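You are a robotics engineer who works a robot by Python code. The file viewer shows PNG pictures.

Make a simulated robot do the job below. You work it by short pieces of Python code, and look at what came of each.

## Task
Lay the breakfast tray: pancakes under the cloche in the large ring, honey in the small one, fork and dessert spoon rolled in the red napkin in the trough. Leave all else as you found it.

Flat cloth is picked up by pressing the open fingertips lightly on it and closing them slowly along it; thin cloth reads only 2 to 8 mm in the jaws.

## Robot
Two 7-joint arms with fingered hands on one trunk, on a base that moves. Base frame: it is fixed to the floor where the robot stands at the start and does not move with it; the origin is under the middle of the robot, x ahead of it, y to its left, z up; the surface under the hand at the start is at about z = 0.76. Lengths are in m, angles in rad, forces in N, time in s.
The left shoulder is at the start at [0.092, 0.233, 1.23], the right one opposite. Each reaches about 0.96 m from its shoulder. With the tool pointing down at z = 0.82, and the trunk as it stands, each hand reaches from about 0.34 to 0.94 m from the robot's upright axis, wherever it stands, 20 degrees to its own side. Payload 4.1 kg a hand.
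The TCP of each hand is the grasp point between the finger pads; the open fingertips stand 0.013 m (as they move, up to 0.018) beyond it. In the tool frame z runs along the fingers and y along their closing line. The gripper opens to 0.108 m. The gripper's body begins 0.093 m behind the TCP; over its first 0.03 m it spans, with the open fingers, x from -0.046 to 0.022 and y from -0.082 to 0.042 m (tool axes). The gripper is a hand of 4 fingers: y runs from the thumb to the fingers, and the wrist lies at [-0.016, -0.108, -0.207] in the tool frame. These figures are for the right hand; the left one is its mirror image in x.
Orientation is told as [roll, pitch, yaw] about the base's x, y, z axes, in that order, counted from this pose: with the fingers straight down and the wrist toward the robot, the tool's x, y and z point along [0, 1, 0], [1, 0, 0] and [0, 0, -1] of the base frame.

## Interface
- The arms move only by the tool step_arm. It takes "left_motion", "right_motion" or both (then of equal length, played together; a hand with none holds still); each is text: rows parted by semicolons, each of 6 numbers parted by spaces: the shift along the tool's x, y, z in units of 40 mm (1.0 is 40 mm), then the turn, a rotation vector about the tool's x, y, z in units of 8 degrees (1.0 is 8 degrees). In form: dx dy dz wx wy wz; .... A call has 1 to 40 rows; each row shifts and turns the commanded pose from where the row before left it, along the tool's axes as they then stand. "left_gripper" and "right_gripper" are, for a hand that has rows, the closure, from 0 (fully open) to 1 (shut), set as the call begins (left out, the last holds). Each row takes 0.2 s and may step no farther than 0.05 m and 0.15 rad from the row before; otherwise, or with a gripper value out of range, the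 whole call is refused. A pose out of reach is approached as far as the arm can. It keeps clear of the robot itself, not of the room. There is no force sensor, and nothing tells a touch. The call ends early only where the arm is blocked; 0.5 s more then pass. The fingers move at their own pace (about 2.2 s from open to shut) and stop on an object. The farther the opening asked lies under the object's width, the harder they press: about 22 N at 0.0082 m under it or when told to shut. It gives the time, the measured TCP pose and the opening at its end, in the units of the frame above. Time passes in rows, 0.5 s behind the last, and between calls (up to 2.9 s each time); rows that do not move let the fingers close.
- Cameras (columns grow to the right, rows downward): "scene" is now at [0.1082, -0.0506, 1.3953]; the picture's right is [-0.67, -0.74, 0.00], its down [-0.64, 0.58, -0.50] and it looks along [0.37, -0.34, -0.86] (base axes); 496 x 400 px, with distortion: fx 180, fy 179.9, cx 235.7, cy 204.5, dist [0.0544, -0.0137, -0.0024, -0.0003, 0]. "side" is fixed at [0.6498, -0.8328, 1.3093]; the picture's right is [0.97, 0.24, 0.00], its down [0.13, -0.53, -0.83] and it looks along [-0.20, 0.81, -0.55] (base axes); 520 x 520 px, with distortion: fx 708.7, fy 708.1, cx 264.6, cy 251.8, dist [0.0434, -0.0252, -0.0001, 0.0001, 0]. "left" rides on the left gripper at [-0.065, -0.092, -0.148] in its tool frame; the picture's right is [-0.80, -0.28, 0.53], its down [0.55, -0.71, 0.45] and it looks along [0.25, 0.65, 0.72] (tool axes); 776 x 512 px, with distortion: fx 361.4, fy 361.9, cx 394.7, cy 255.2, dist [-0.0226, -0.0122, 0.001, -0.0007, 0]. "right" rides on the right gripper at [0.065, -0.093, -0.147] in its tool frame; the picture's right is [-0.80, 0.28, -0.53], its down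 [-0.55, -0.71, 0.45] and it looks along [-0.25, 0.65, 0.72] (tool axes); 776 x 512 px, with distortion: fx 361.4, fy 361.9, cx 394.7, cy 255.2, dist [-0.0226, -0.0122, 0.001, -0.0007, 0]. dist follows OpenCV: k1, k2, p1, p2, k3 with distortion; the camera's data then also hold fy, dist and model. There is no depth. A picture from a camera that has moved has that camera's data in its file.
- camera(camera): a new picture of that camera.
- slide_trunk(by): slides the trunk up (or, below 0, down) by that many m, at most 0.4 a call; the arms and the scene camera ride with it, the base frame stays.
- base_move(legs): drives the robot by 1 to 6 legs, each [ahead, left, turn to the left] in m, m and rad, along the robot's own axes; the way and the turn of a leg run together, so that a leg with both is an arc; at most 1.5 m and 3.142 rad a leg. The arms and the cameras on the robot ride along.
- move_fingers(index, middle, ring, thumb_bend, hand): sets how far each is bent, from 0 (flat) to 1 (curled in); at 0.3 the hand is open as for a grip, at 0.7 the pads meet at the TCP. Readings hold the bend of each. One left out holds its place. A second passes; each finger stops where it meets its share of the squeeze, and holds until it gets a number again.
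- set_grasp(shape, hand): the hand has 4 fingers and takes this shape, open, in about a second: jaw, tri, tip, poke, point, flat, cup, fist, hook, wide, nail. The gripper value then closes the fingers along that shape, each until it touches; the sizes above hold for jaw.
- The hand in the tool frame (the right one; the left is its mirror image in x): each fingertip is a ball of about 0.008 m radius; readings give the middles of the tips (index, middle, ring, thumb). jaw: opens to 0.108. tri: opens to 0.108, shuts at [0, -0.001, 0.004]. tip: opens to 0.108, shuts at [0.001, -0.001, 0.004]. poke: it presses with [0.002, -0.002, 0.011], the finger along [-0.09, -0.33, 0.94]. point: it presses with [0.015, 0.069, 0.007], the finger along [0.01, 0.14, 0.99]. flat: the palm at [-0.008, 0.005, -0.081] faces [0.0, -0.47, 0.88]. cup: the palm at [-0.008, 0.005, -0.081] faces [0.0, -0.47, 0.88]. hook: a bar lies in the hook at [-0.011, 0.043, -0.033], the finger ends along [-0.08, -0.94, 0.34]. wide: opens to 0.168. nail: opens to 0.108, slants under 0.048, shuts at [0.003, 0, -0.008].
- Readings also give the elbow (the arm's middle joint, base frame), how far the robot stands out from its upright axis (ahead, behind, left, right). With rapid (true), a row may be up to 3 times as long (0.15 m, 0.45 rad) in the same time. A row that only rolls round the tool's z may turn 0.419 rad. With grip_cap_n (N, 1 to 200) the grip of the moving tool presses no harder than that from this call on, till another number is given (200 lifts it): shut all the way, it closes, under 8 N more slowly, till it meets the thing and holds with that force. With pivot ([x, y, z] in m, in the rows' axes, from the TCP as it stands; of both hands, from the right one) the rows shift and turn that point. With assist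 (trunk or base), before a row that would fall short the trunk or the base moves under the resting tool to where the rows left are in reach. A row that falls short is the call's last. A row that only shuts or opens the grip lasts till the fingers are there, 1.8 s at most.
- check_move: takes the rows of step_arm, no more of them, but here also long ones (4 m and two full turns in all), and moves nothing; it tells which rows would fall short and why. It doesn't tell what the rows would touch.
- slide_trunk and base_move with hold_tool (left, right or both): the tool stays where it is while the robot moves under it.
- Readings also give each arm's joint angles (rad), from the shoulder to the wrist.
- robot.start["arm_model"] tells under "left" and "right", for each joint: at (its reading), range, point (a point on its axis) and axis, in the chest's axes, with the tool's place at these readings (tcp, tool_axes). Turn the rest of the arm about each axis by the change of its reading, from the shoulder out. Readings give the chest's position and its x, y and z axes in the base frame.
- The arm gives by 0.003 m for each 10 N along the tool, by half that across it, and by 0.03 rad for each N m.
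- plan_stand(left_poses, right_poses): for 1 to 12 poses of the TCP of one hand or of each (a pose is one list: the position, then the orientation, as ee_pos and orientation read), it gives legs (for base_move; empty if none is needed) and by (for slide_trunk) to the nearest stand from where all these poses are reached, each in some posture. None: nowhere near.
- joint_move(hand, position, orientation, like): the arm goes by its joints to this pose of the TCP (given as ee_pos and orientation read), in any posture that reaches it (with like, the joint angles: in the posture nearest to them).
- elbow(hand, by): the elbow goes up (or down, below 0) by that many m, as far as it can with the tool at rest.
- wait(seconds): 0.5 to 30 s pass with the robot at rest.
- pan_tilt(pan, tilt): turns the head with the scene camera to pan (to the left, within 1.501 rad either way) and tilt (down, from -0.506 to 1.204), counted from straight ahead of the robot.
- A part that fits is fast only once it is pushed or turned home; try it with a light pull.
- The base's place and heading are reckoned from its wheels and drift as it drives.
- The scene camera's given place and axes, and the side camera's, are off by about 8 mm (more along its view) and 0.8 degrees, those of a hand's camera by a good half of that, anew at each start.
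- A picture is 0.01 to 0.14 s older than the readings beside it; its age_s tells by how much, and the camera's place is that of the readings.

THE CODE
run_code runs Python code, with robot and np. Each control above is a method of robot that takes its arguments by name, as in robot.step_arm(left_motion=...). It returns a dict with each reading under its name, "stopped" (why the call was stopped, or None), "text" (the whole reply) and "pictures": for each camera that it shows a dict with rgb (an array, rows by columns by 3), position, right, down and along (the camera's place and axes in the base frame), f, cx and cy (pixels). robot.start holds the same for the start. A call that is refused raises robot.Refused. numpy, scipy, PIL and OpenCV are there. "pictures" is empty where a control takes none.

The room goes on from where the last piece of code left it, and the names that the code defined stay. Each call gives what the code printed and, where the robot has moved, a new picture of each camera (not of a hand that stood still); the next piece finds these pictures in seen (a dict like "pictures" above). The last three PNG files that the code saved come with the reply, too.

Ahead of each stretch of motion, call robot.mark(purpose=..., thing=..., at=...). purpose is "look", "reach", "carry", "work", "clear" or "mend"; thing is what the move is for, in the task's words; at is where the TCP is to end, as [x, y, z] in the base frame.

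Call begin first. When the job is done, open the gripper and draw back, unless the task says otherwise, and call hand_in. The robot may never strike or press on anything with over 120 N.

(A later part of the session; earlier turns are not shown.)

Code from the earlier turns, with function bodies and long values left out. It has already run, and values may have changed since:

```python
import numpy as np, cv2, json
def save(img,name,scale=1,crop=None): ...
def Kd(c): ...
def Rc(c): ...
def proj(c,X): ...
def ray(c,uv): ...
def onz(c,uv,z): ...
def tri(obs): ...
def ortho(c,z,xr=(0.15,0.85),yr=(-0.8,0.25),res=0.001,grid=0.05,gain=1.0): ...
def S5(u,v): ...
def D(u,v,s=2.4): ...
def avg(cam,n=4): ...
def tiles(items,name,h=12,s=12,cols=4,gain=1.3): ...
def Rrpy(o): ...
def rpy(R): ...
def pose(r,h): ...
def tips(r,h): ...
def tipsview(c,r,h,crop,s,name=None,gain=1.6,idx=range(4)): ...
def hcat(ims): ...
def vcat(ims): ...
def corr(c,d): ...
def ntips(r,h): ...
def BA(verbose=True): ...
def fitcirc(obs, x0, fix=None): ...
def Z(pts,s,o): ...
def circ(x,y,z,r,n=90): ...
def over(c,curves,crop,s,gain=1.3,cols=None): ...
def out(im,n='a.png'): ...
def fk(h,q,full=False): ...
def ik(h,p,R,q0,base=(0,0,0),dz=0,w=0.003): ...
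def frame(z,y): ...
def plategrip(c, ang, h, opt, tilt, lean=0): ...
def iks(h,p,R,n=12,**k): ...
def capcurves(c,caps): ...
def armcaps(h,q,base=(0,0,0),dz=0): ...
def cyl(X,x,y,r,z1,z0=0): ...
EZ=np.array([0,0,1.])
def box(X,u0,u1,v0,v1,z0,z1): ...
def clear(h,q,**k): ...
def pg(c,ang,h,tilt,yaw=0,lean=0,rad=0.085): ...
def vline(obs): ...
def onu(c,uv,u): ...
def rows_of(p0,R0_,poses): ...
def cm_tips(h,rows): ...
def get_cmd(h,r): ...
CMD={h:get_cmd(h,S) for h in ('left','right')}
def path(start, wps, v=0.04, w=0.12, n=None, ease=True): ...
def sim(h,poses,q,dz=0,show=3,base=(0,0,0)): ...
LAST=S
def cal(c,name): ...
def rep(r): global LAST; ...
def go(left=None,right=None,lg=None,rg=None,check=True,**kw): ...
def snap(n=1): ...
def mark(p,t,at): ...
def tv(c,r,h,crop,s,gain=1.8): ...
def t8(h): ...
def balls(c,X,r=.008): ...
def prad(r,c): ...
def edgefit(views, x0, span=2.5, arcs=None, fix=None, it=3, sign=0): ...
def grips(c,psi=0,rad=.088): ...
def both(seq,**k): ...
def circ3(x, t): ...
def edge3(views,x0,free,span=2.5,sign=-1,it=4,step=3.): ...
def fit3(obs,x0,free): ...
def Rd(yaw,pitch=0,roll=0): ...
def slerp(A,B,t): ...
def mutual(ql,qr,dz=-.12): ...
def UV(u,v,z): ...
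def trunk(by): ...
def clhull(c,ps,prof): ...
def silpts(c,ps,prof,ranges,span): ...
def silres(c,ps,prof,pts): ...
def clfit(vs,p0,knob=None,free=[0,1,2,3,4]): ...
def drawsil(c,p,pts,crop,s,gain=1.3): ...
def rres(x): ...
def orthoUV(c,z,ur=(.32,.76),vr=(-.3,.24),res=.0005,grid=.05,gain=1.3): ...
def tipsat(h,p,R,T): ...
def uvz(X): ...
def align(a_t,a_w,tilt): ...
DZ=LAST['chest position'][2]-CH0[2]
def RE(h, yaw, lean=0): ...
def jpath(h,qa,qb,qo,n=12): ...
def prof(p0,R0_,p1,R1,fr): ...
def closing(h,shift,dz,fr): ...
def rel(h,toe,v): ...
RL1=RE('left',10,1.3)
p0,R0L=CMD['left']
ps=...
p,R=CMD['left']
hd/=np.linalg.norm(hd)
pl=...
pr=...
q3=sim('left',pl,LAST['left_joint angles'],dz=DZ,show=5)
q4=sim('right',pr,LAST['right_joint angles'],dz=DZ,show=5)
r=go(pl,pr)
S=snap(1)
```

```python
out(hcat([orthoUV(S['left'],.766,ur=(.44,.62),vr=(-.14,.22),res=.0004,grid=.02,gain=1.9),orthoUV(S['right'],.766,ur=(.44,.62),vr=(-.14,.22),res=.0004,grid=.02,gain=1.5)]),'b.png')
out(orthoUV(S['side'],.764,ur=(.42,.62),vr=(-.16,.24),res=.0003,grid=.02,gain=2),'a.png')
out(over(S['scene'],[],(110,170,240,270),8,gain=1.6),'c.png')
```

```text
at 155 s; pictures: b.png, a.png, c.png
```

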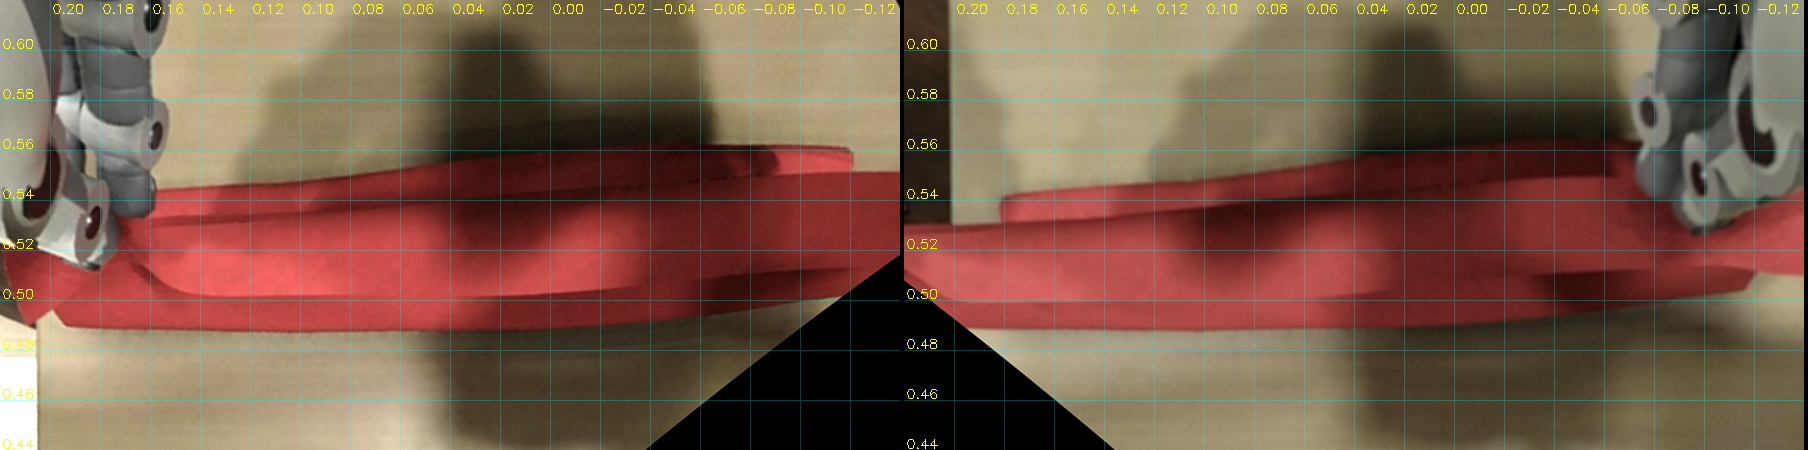

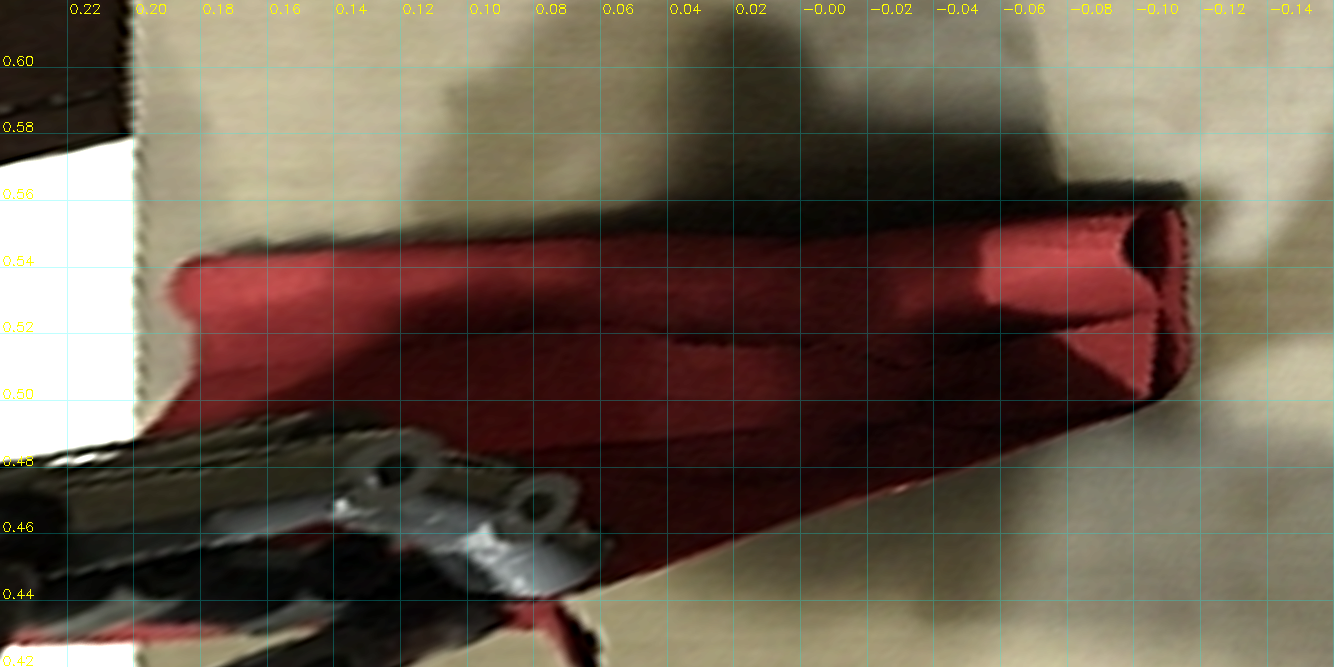

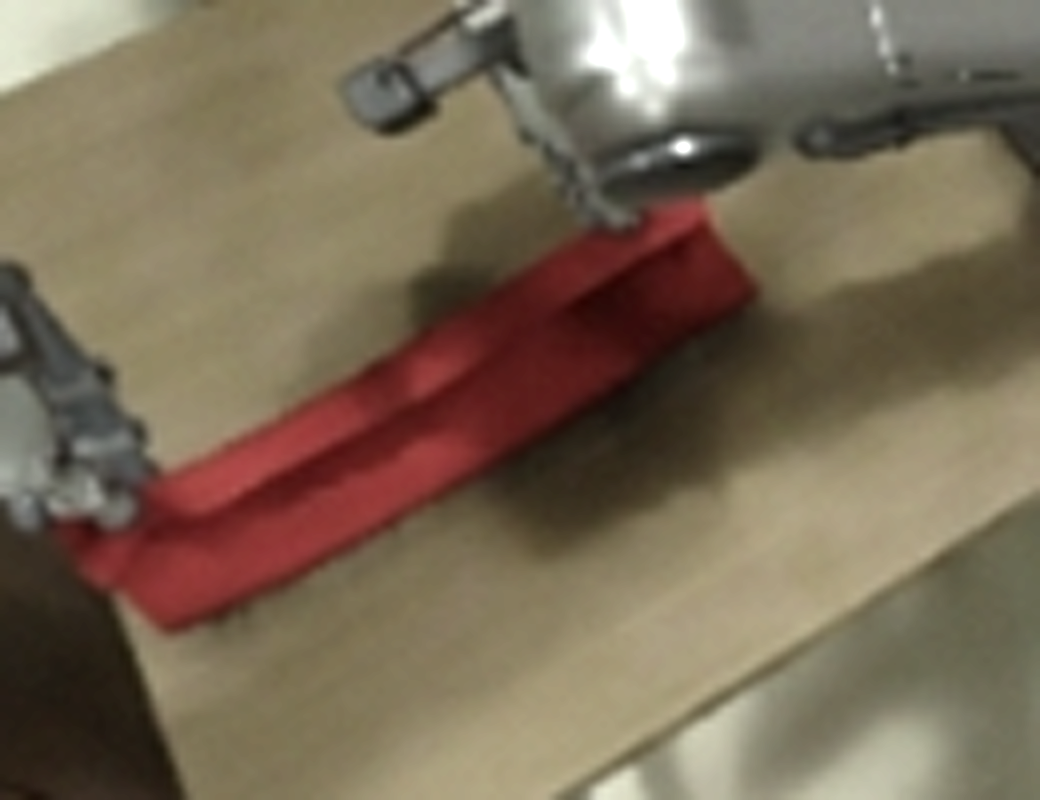

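```python
pl=path(CMD['left'],[(UV(.547,.157,.856),RE('left',10,22)),(UV(.580,.157,.822),RE('left',10,30)),(UV(.594,.157,.783),RE('left',10,35))],n=10)
pr=path(CMD['right'],[(UV(.553,-.068,.868),RE('right',8,22)),(UV(.587,-.068,.83),RE('right',8,30)),(UV(.602,-.067,.784),RE('right',8,35))],n=10)
q3=sim('left',pl,LAST['left_joint angles'],dz=DZ,show=5); q4=sim('right',pr,LAST['right_joint angles'],dz=DZ,show=5); print(mutual(q3,q4,DZ))
r=go(pl,pr)
S=snap(1)
out(hcat([over(S['left'],[],(250,0,776,512),1.7),over(S['right'],[],(0,0,526,512),1.7)]),'a.png')
out(over(S['side'],[],(230,180,430,380),4.5,gain=1.7),'b.png')
```

```text
0 0.000 [ 1.11  0.84 -1.43  2.15  0.82 -1.24  1.33] [0.4  0.44 1.14] 0.143 palm-table
5 0.000 [ 1.17  0.68 -1.41  1.75  1.19 -1.19  1.04] [0.43 0.38 1.14] 0.098 palm-table
9 0.000 [ 1.16  0.55 -1.42  1.47  1.32 -1.19  0.85] [0.44 0.34 1.11] 0.044 palm-table
0 0.000 [ 0.52  0.63 -0.74  2.28  0.57 -1.85  1.17] [ 0.28 -0.43  0.96] 0.113 upper-cloche
5 0.000 [ 0.62  0.58 -0.68  1.89  0.8  -1.76  1.01] [ 0.32 -0.41  0.98] 0.103 palm-table
9 0.000 [ 0.64  0.53 -0.71  1.65  0.85 -1.68  0.91] [ 0.33 -0.39  0.97] 0.045 palm-table
(0.077, 'cam', 'cam')
t 160.1 stopped None chest [0.0054, -0.001, 1.2201]
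left [0.6107 0.0606 0.7839] err [-0.7 -0.5  0.9] rot [-0.002  0.002 -0.001] w 0.0 bend [0.7, 0.71, 0.72, 0.7] q [ 1.18  0.57 -1.44  1.5   1.33 -1.18  0.87] 0.05 palm-table
right [ 0.5847 -0.1622  0.7838] err [ 0.9 -0.8 -0.2] rot [-0.002 -0.002  0.001] w 0.0003 bend [0.7, 0.71, 0.71, 0.7] q [ 0.69  0.61 -0.81  1.7   0.93 -1.61  0.98] 0.05 palm-table
at 160 s; pictures: scene, right, left, side, a.png, b.png
```

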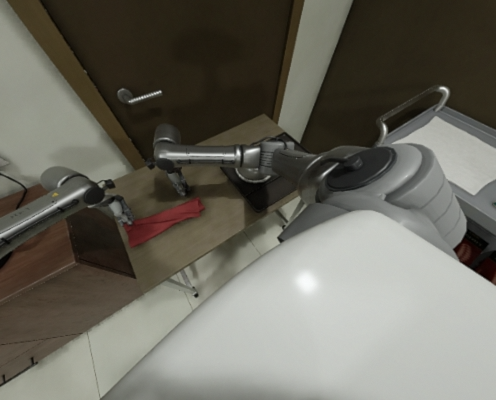

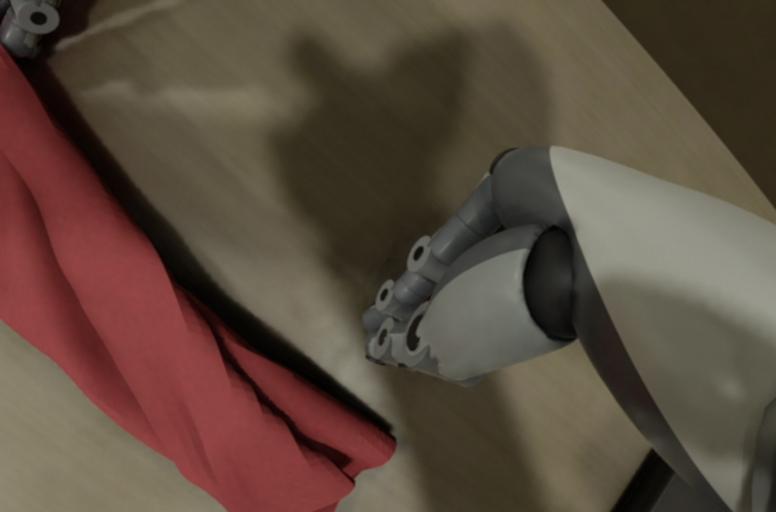

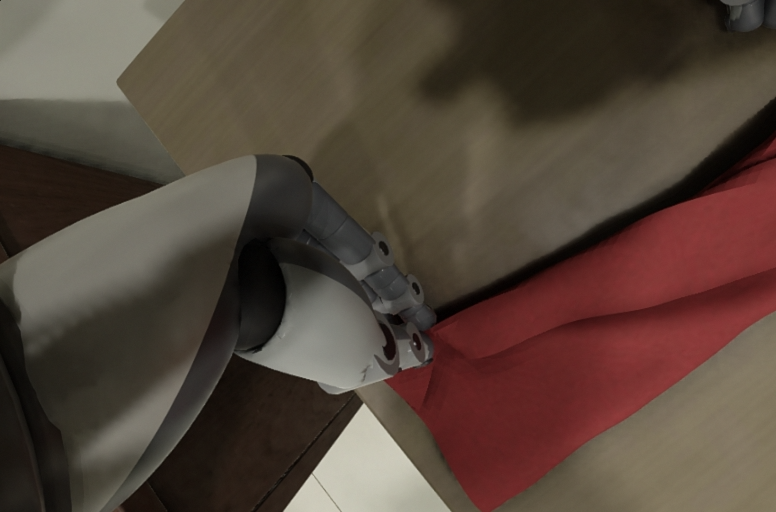

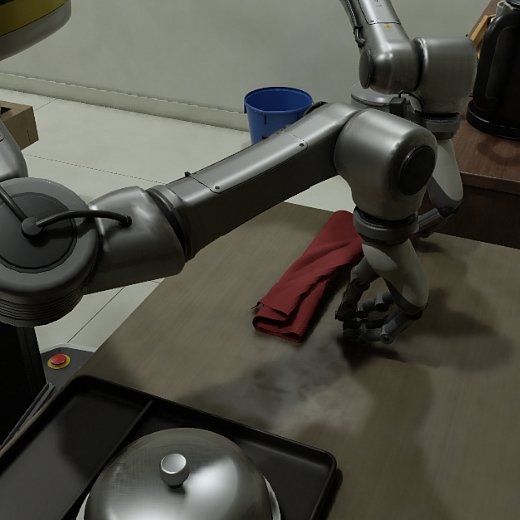

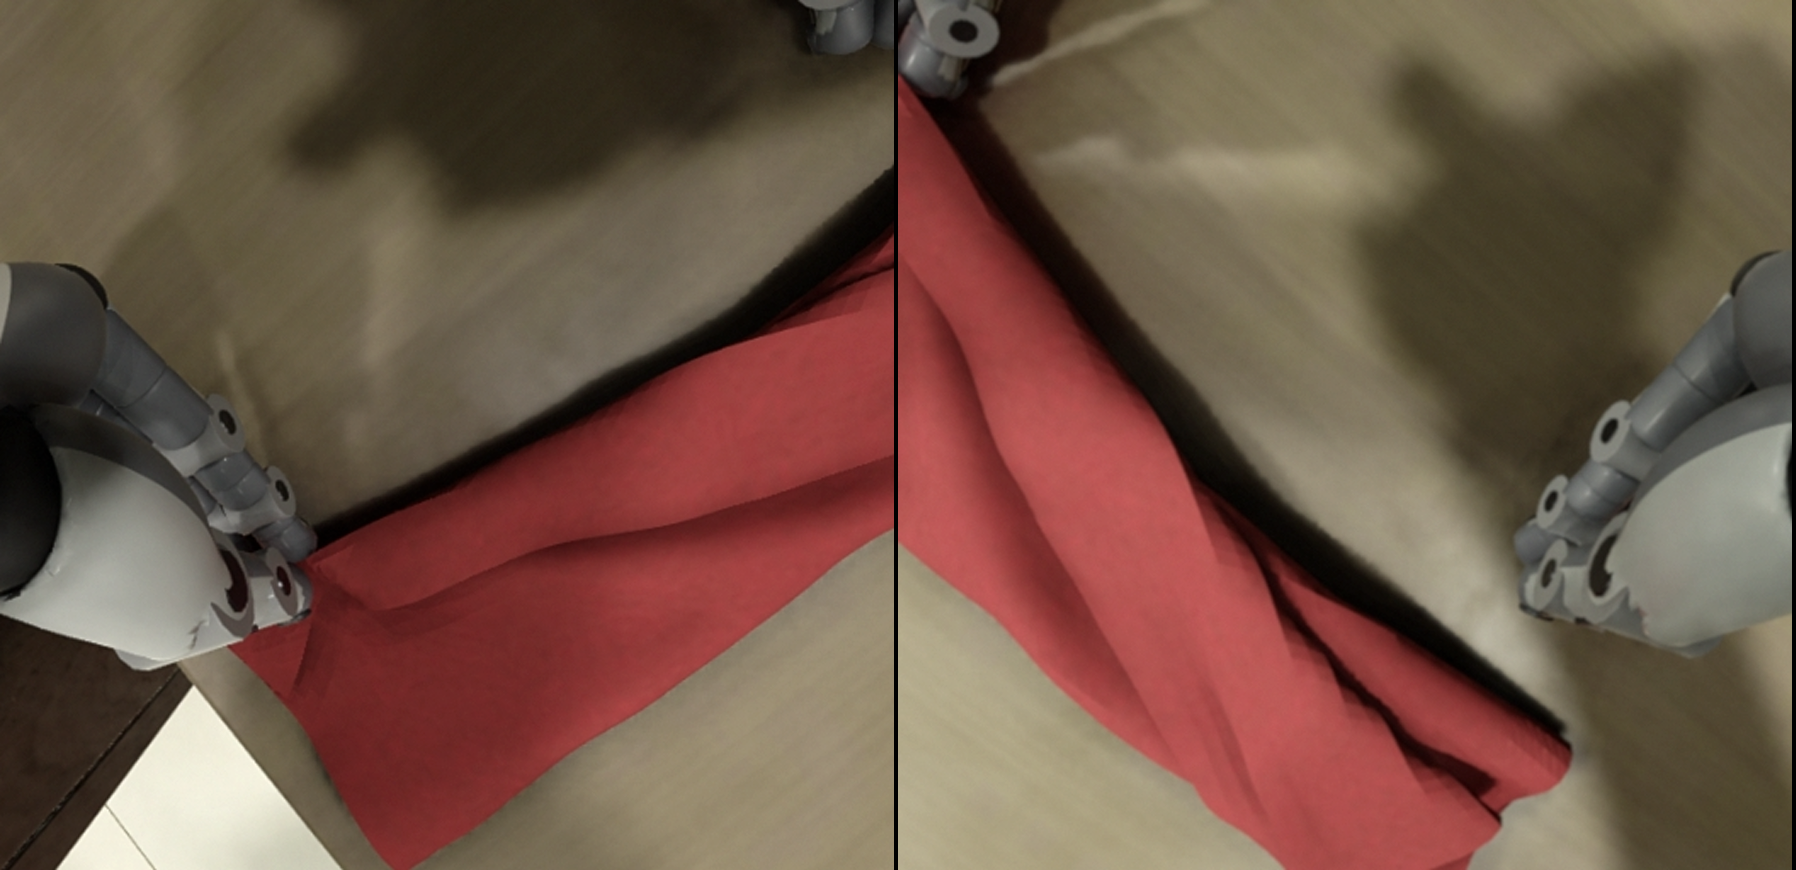

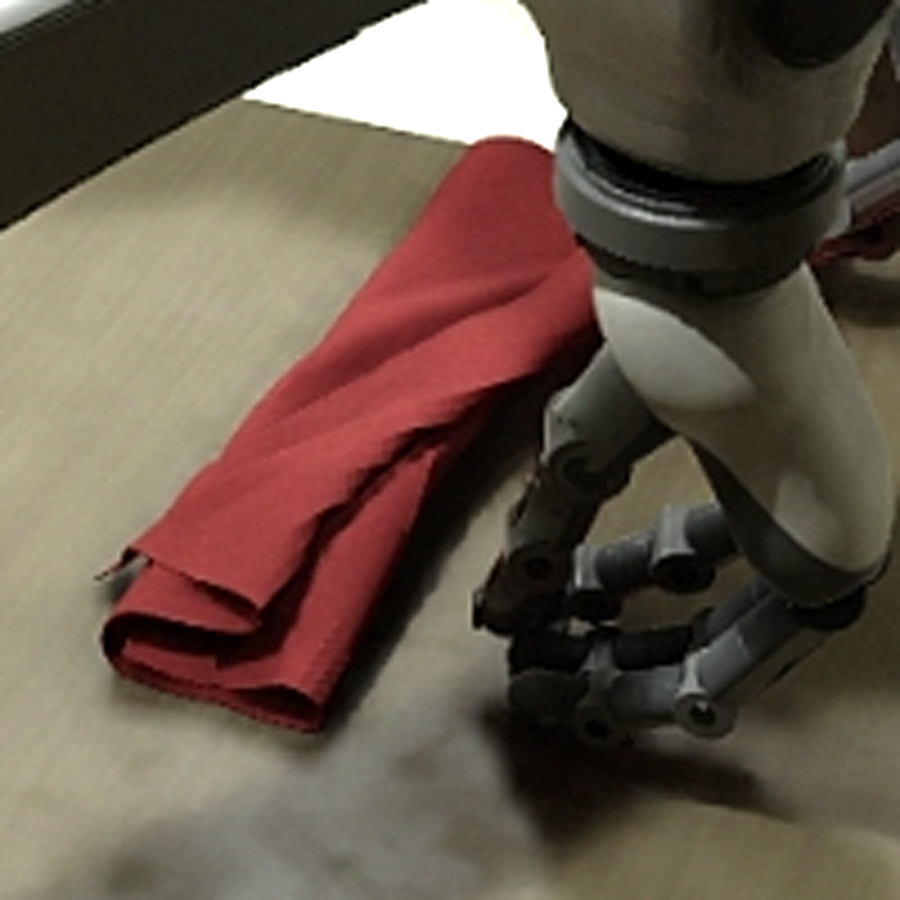

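```python
Sa=S
mark('mend','red napkin, right corner of the flap',UV(.50,-.085,.79))
pr=path(CMD['right'],[(UV(.592,-.072,.815),RE('right',8,28)),(UV(.545,-.082,.838),RE('right',8,12)),(UV(.505,-.087,.83),RE('right',8,0))],n=8)
q4=sim('right',pr,LAST['right_joint angles'],dz=DZ,show=4); print(mutual(np.array(LAST['left_joint angles']),q4,DZ))
r=go(right=pr,rg=.68,grip_cap_n=200)
S=snap(1)
out(hcat([over(S['right'],[],(100,130,480,512),2.6,gain=1.5),over(S['side'],[],(230,250,340,360),8.5,gain=1.9)]),'a.png')
out(hcat([orthoUV(S['right'],.785,ur=(.44,.62),vr=(-.14,.22),res=.0004,grid=.02,gain=1.6),orthoUV(S['side'],.785,ur=(.44,.62),vr=(-.14,.22),res=.0004,grid=.02,gain=1.9)]),'b.png')
```

```text
0 0.000 [ 0.68  0.62 -0.81  1.74  0.9  -1.61  1.  ] [ 0.34 -0.41  1.  ] 0.06 palm-table
4 0.000 [ 0.51  0.73 -0.86  2.19  0.5  -1.63  1.19] [ 0.28 -0.46  0.98] 0.115 palm-table
7 0.000 [ 0.37  0.75 -0.99  2.32  0.1  -1.6   1.26] [ 0.23 -0.47  0.96] 0.111 palm-table
(0.173, 'cam', 'palm')
t 163.3 stopped None chest [0.0048, 0.0002, 1.2199]
left [0.6107 0.0606 0.7839] err [-0.7 -0.5  0.9] rot [-0.002  0.002 -0.001] w 0.0 bend [0.7, 0.71, 0.72, 0.7] q [ 1.17  0.56 -1.44  1.49  1.33 -1.18  0.87] 0.048 palm-table
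right [ 0.4883 -0.1672  0.8289] err [ 3.4 -1.4 -1.1] rot [ 0.005  0.005 -0.003] w 0.0351 bend [0.57, 0.57, 0.57, 0.56] q [ 0.39  0.76 -1.    2.33  0.11 -1.6   1.28] 0.114 palm-table
at 164 s; pictures: scene, right, side, a.png, b.png
```

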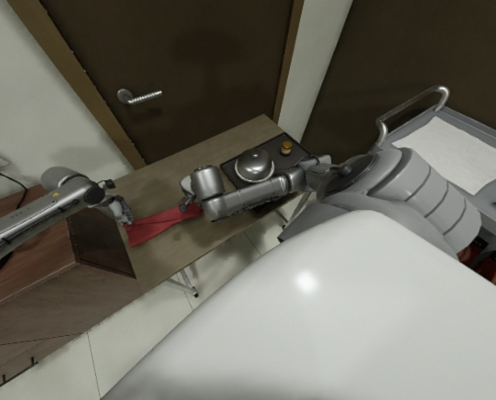

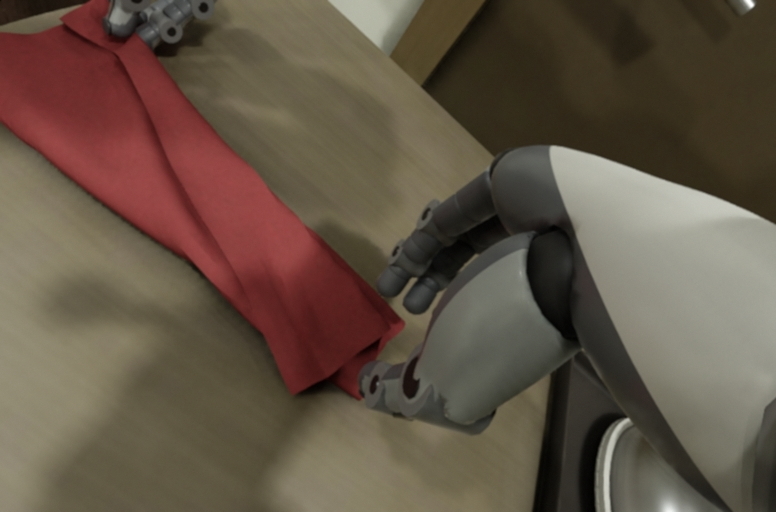

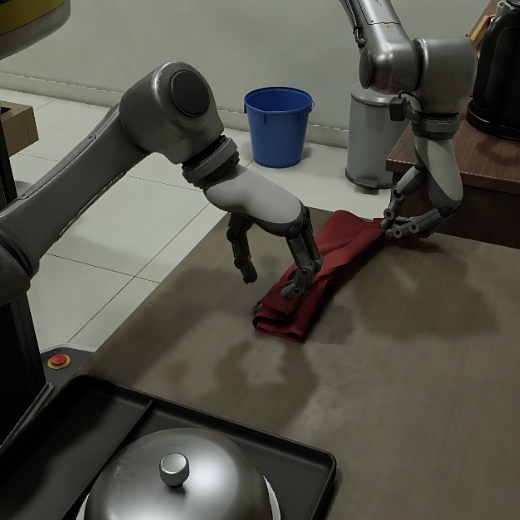

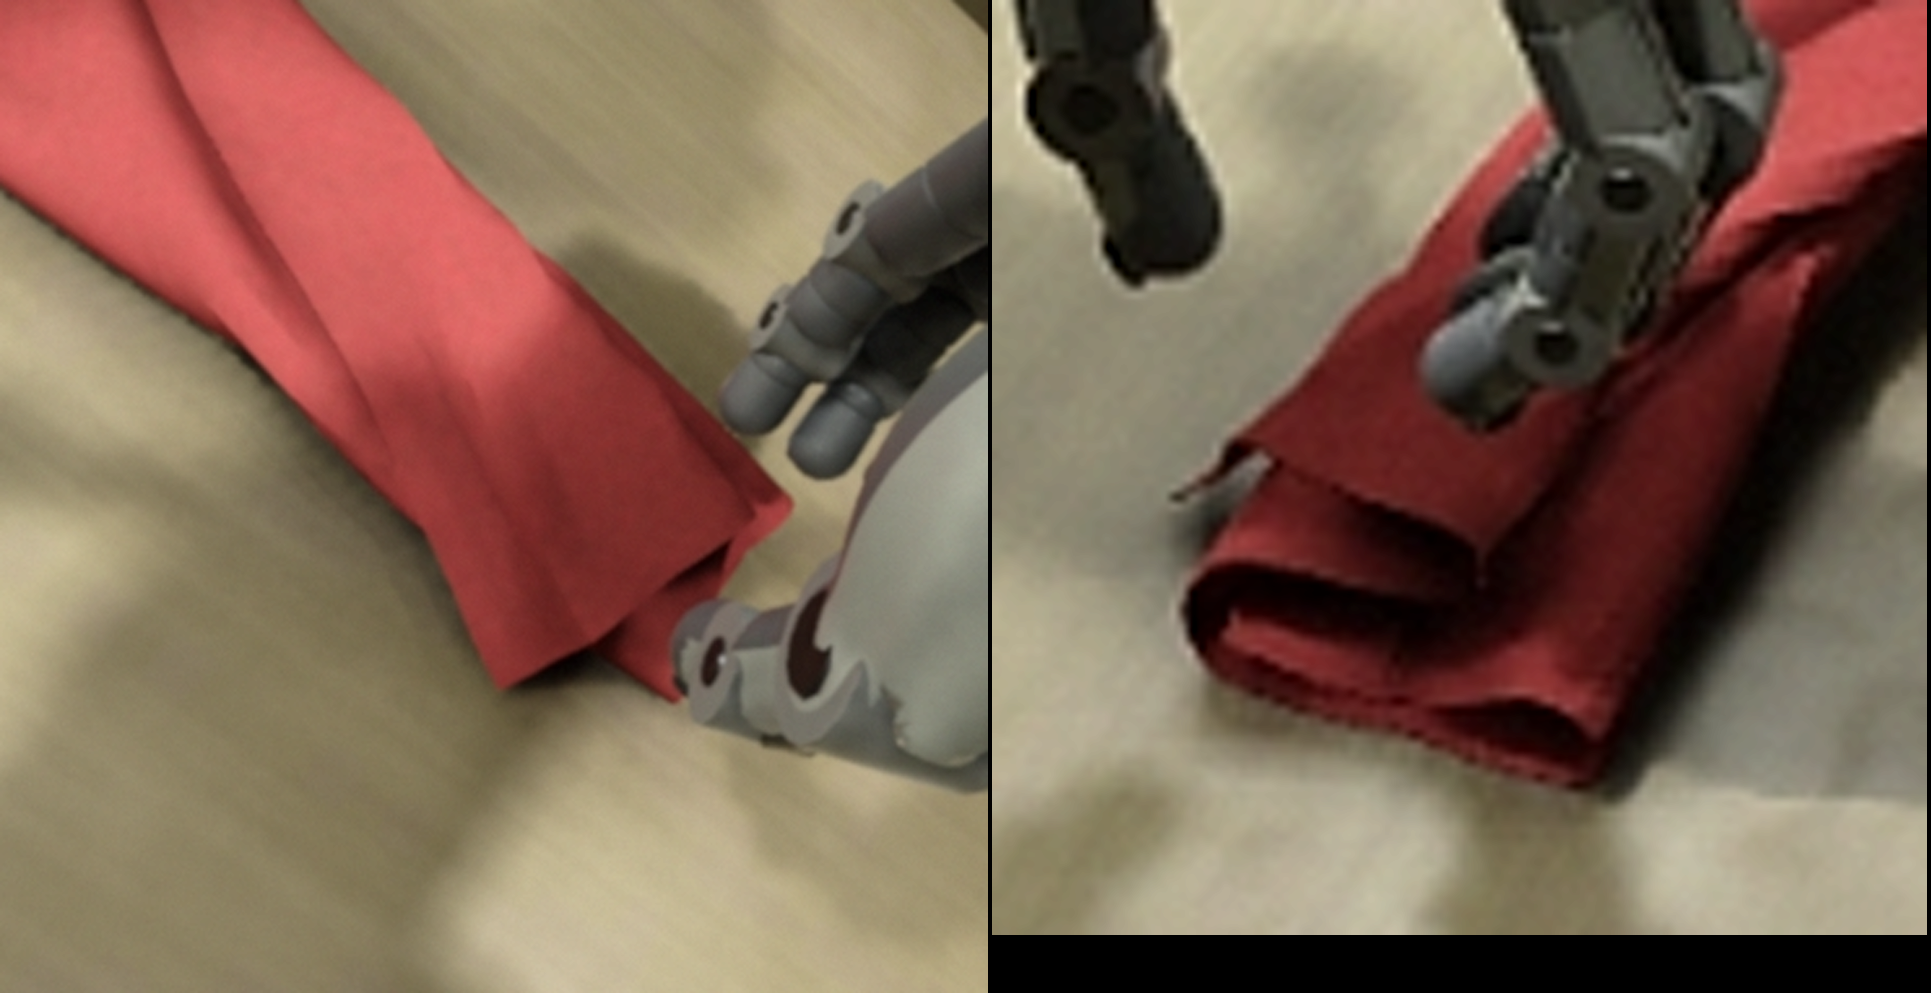

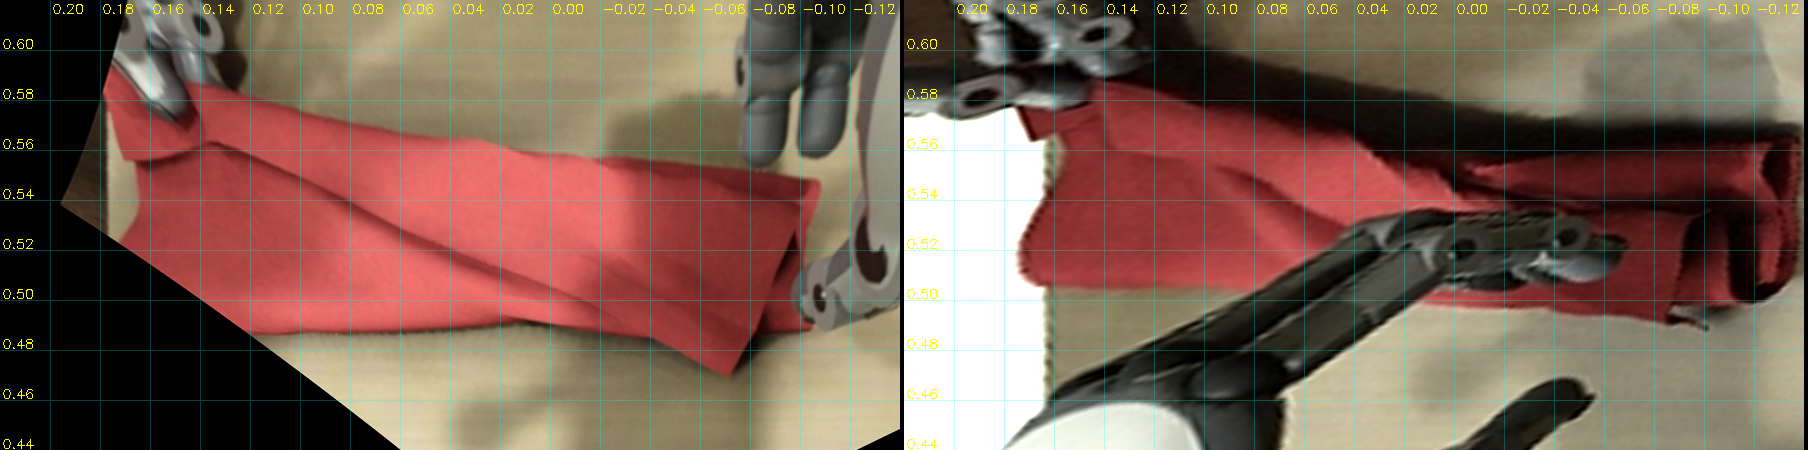

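```python
for n,a,b in (('corner',(293.2,394.3),(250.8,308.1)),('shoulder',(327.4,377.7),(258.8,301.4)),('Zfold',(388.9,326.7),(287.2,314.3)),('nearfold',(360.5,398.7),(252.3,320.2)),('farfold',(403.5,323.9),(301.6,337.2))):
    X,e=tri([(S['right'],np.array(a)),(S['side'],np.array(b))]); print(n,uvz(X),e)
print(np.array([uvz(t) for t in tips(LAST,'right')]).round(4))
out(hcat([over(S['scene'],[],(160,185,230,240),13,gain=1.8),over(Sa['right'],[],(100,280,420,512),3,gain=1.6)]),'a.png')
```

```text
corner [ 0.4766 -0.0756  0.7636] [array([-0.,  0.]), array([ 0., -0.])]
shoulder [ 0.4895 -0.0824  0.7823] [array([ 0.2, -2.1]), array([-0.9,  0.2])]
Zfold [ 0.535  -0.0983  0.7881] [array([-0. ,  0.6]), array([ 0.3, -0.1])]
nearfold [ 0.4937 -0.1087  0.7736] [array([-0. ,  0.2]), array([ 0.1, -0. ])]
farfold [ 0.5577 -0.1122  0.7703] [array([ 0.1, -1.5]), array([-0.8,  0.3])]
[[ 0.5322 -0.0756  0.8243]
 [ 0.535  -0.0944  0.8248]
 [ 0.5369 -0.1108  0.8285]
 [ 0.4837 -0.094   0.8262]]
at 164 s; pictures: a.png
```

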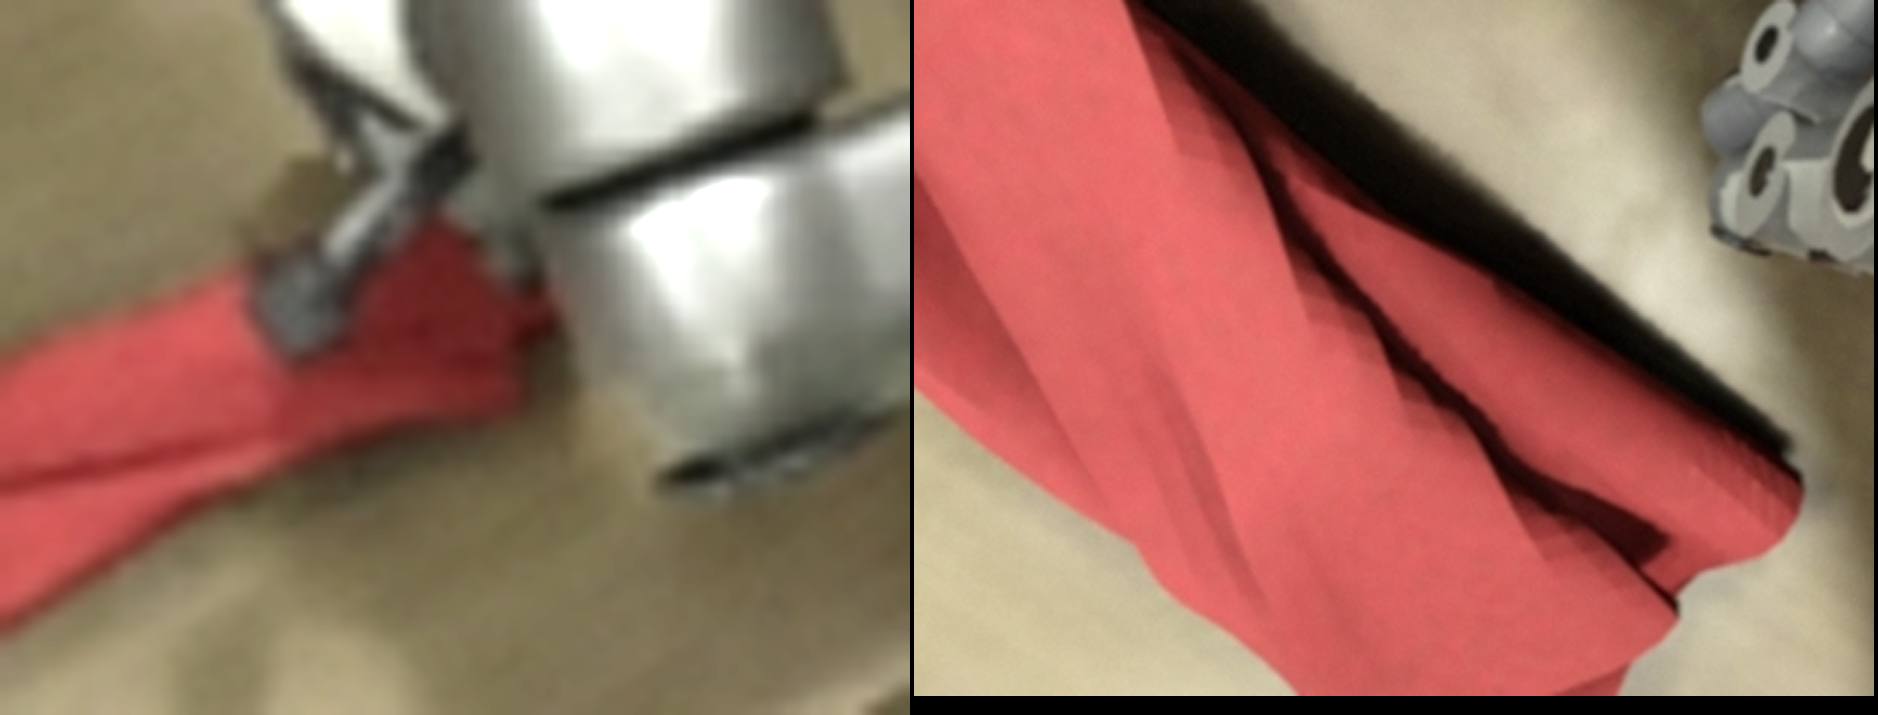

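```python
mark('mend','red napkin, right corner of the flap',UV(.445,-.058,.77))
RR=RE('right',-8)
hd=RR[:,1]
def fb(u,v,z): return (UV(u,v,z+.004)-hd*.0255,RR)   # pose from the place of the finger tips
pa=path(CMD['right'],[fb(.513,-.072,.797),fb(.511,-.072,.786)],n=4)
pb=path(pa[-1],[fb(.496,-.069,.784),fb(.484,-.066,.777),fb(.476,-.064,.769),fb(.470,-.062,.7665)],n=8)
pl=[CMD['left']]*4+path(CMD['left'],[(UV(.568,.155,.797),RE('left',10,31))],n=8)
q3=sim('left',pl,LAST['left_joint angles'],dz=DZ,show=6); q4=sim('right',pa+pb,LAST['right_joint angles'],dz=DZ,show=6); print(mutual(q3,q4,DZ))
r=go(pl,pa+pb)
print(np.array([uvz(t) for t in tips(r,'right')]).round(4))
S=snap(1)
out(hcat([over(S['right'],[],(100,130,480,512),2.6,gain=1.5),over(S['side'],[],(200,250,330,360),7.5,gain=1.9)]),'a.png')
out(hcat([orthoUV(S['right'],.763,ur=(.38,.62),vr=(-.14,.22),res=.0004,grid=.02,gain=1.6),orthoUV(S['side'],.763,ur=(.38,.62),vr=(-.14,.22),res=.0004,grid=.02,gain=1.9)]),'b.png')
```

```text
0 0.000 [ 1.17  0.56 -1.44  1.47  1.34 -1.18  0.86] [0.44 0.34 1.12] 0.044 palm-table
6 0.000 [ 1.16  0.59 -1.44  1.54  1.29 -1.17  0.91] [0.44 0.35 1.12] 0.05 palm-table
11 0.000 [ 1.15  0.64 -1.45  1.68  1.21 -1.16  1.01] [0.43 0.37 1.12] 0.061 palm-table
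0 0.000 [ 0.39  0.72 -1.01  2.32  0.08 -1.65  1.32] [ 0.23 -0.46  0.95] 0.11 palm-table
6 0.000 [ 0.32  0.57 -1.1   2.23 -0.11 -1.79  1.49] [ 0.21 -0.42  0.91] 0.069 palm-table
11 0.000 [ 0.28  0.56 -1.15  2.22 -0.18 -1.79  1.52] [ 0.19 -0.41  0.9 ] 0.052 palm-table
(0.165, 'j6', 'cam')
t 166.6 stopped None chest [0.0046, -0.0006, 1.22]
left [0.5836 0.0626 0.797 ] err [-1.8 -0.6  0. ] rot [ 0.001 -0.002 -0.   ] w 0.0 bend [0.7, 0.71, 0.72, 0.7] q [ 1.15  0.65 -1.45  1.69  1.2  -1.17  1.02] 0.064 palm-table
right [ 0.4303 -0.128   0.7733] err [0.4 0.1 2.8] rot [ 0.004 -0.008 -0.002] w 0.0358 bend [0.56, 0.57, 0.57, 0.56] q [ 0.27  0.56 -1.15  2.24 -0.2  -1.79  1.52] 0.056 palm-table
[[ 0.4719 -0.0537  0.7693]
 [ 0.4688 -0.0719  0.7695]
 [ 0.466  -0.0882  0.7732]
 [ 0.4195 -0.0574  0.7703]]
at 167 s; pictures: scene, right, left, side, a.png, b.png
```

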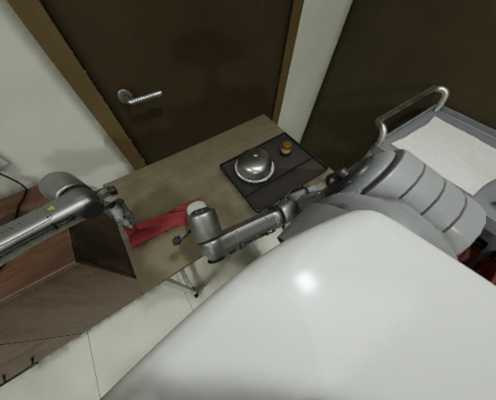

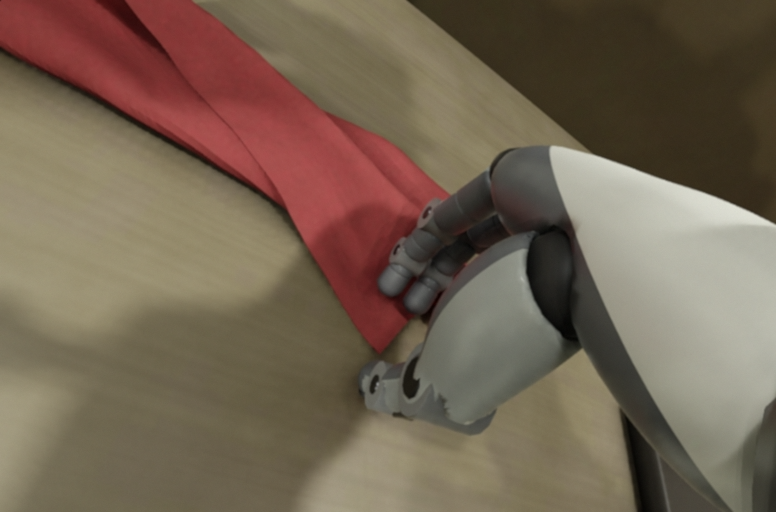

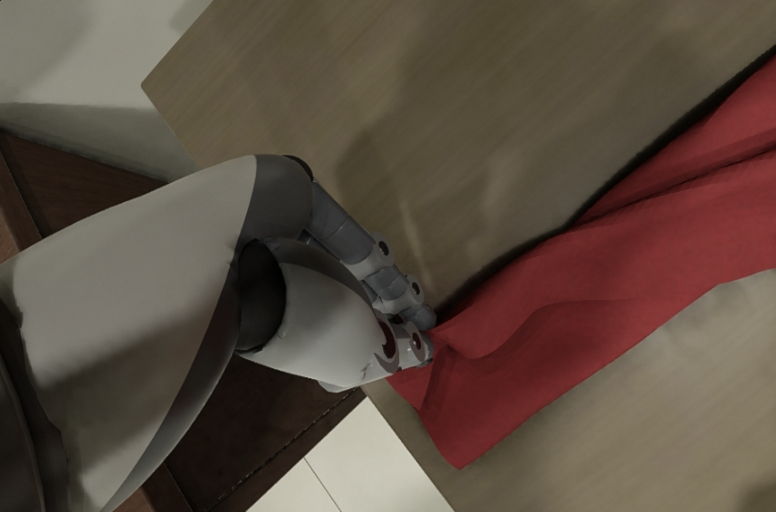

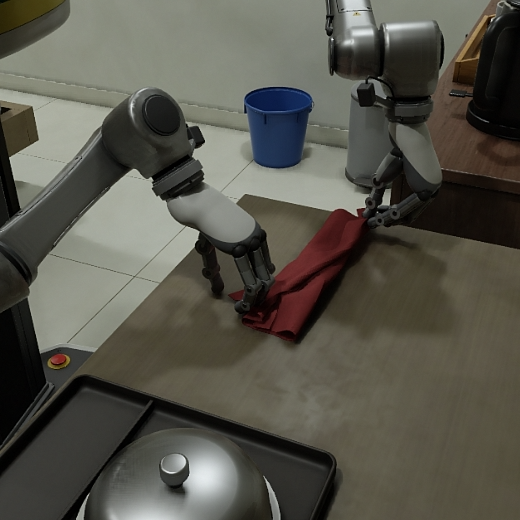

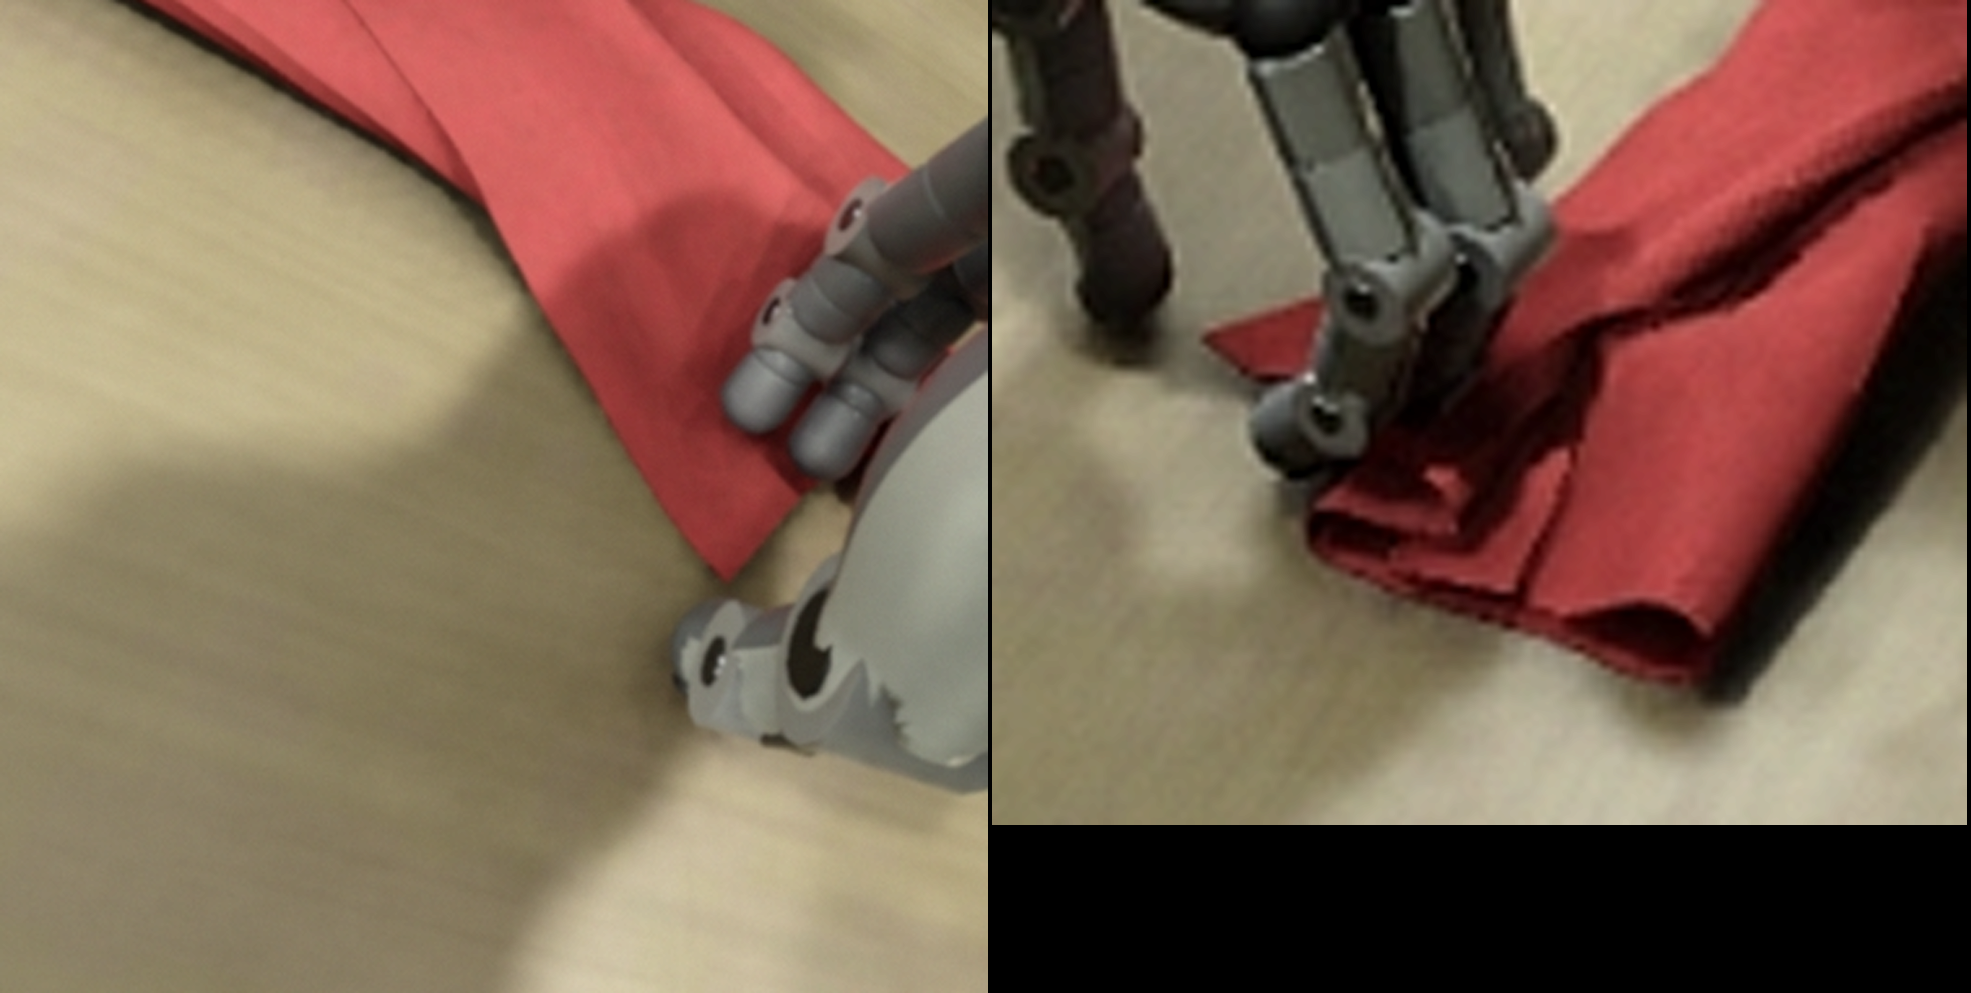

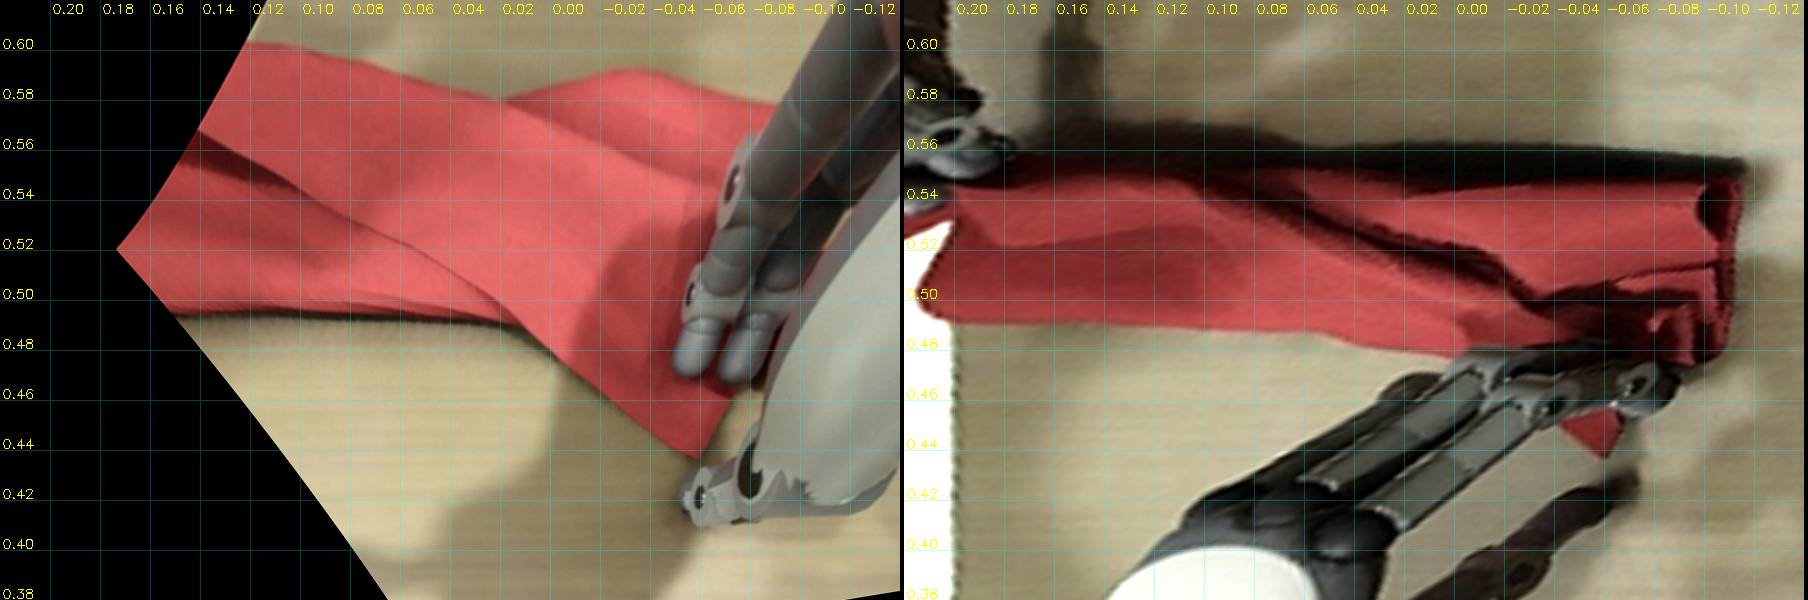

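```python
p,R=CMD['right']; R2=RE('right',-8,-.4)
r=go(right=[(p+hd*.014*f-EZ*.0012,R2) for f in [.12,.3,.48,.66,.84,.96,1,1]],rg=1,grip_cap_n=7)
print(np.array([uvz(t) for t in tips(r,'right')]).round(4)); print(r['right_fingertips'])
S=snap(1)
out(hcat([over(S['right'],[],(260,220,480,440),4.4,gain=1.7),over(S['side'],[],(200,250,330,360),7.5,gain=1.9)]),'a.png')
```

```text
t 168.7 stopped None chest [0.003, 0.0001, 1.2209]
left [0.5833 0.0628 0.7975] err [-2.1 -0.4  0.5] rot [ 0.003 -0.003 -0.003] w 0.0 bend [0.7, 0.71, 0.72, 0.7] q [ 1.16  0.65 -1.45  1.69  1.2  -1.17  1.02] 0.066 palm-table
right [ 0.4419 -0.1287  0.7751] err [-1.4  3.5  5.8] rot [0.009 0.005 0.001] w 0.0 bend [0.71, 0.71, 0.72, 0.7] q [ 0.29  0.56 -1.13  2.22 -0.16 -1.78  1.52] 0.058 palm-table
[[ 0.4588 -0.0482  0.7725]
 [ 0.455  -0.0672  0.7718]
 [ 0.4533 -0.0843  0.775 ]
 [ 0.4458 -0.0559  0.7704]]
[[0.0092, 0.0008, 0.0027], [-0.0102, -0.0003, 0.0032], [-0.0273, 0.0004, -0.0001], [-0.0003, -0.011, 0.0047]]
at 169 s; pictures: scene, right, side, a.png
```

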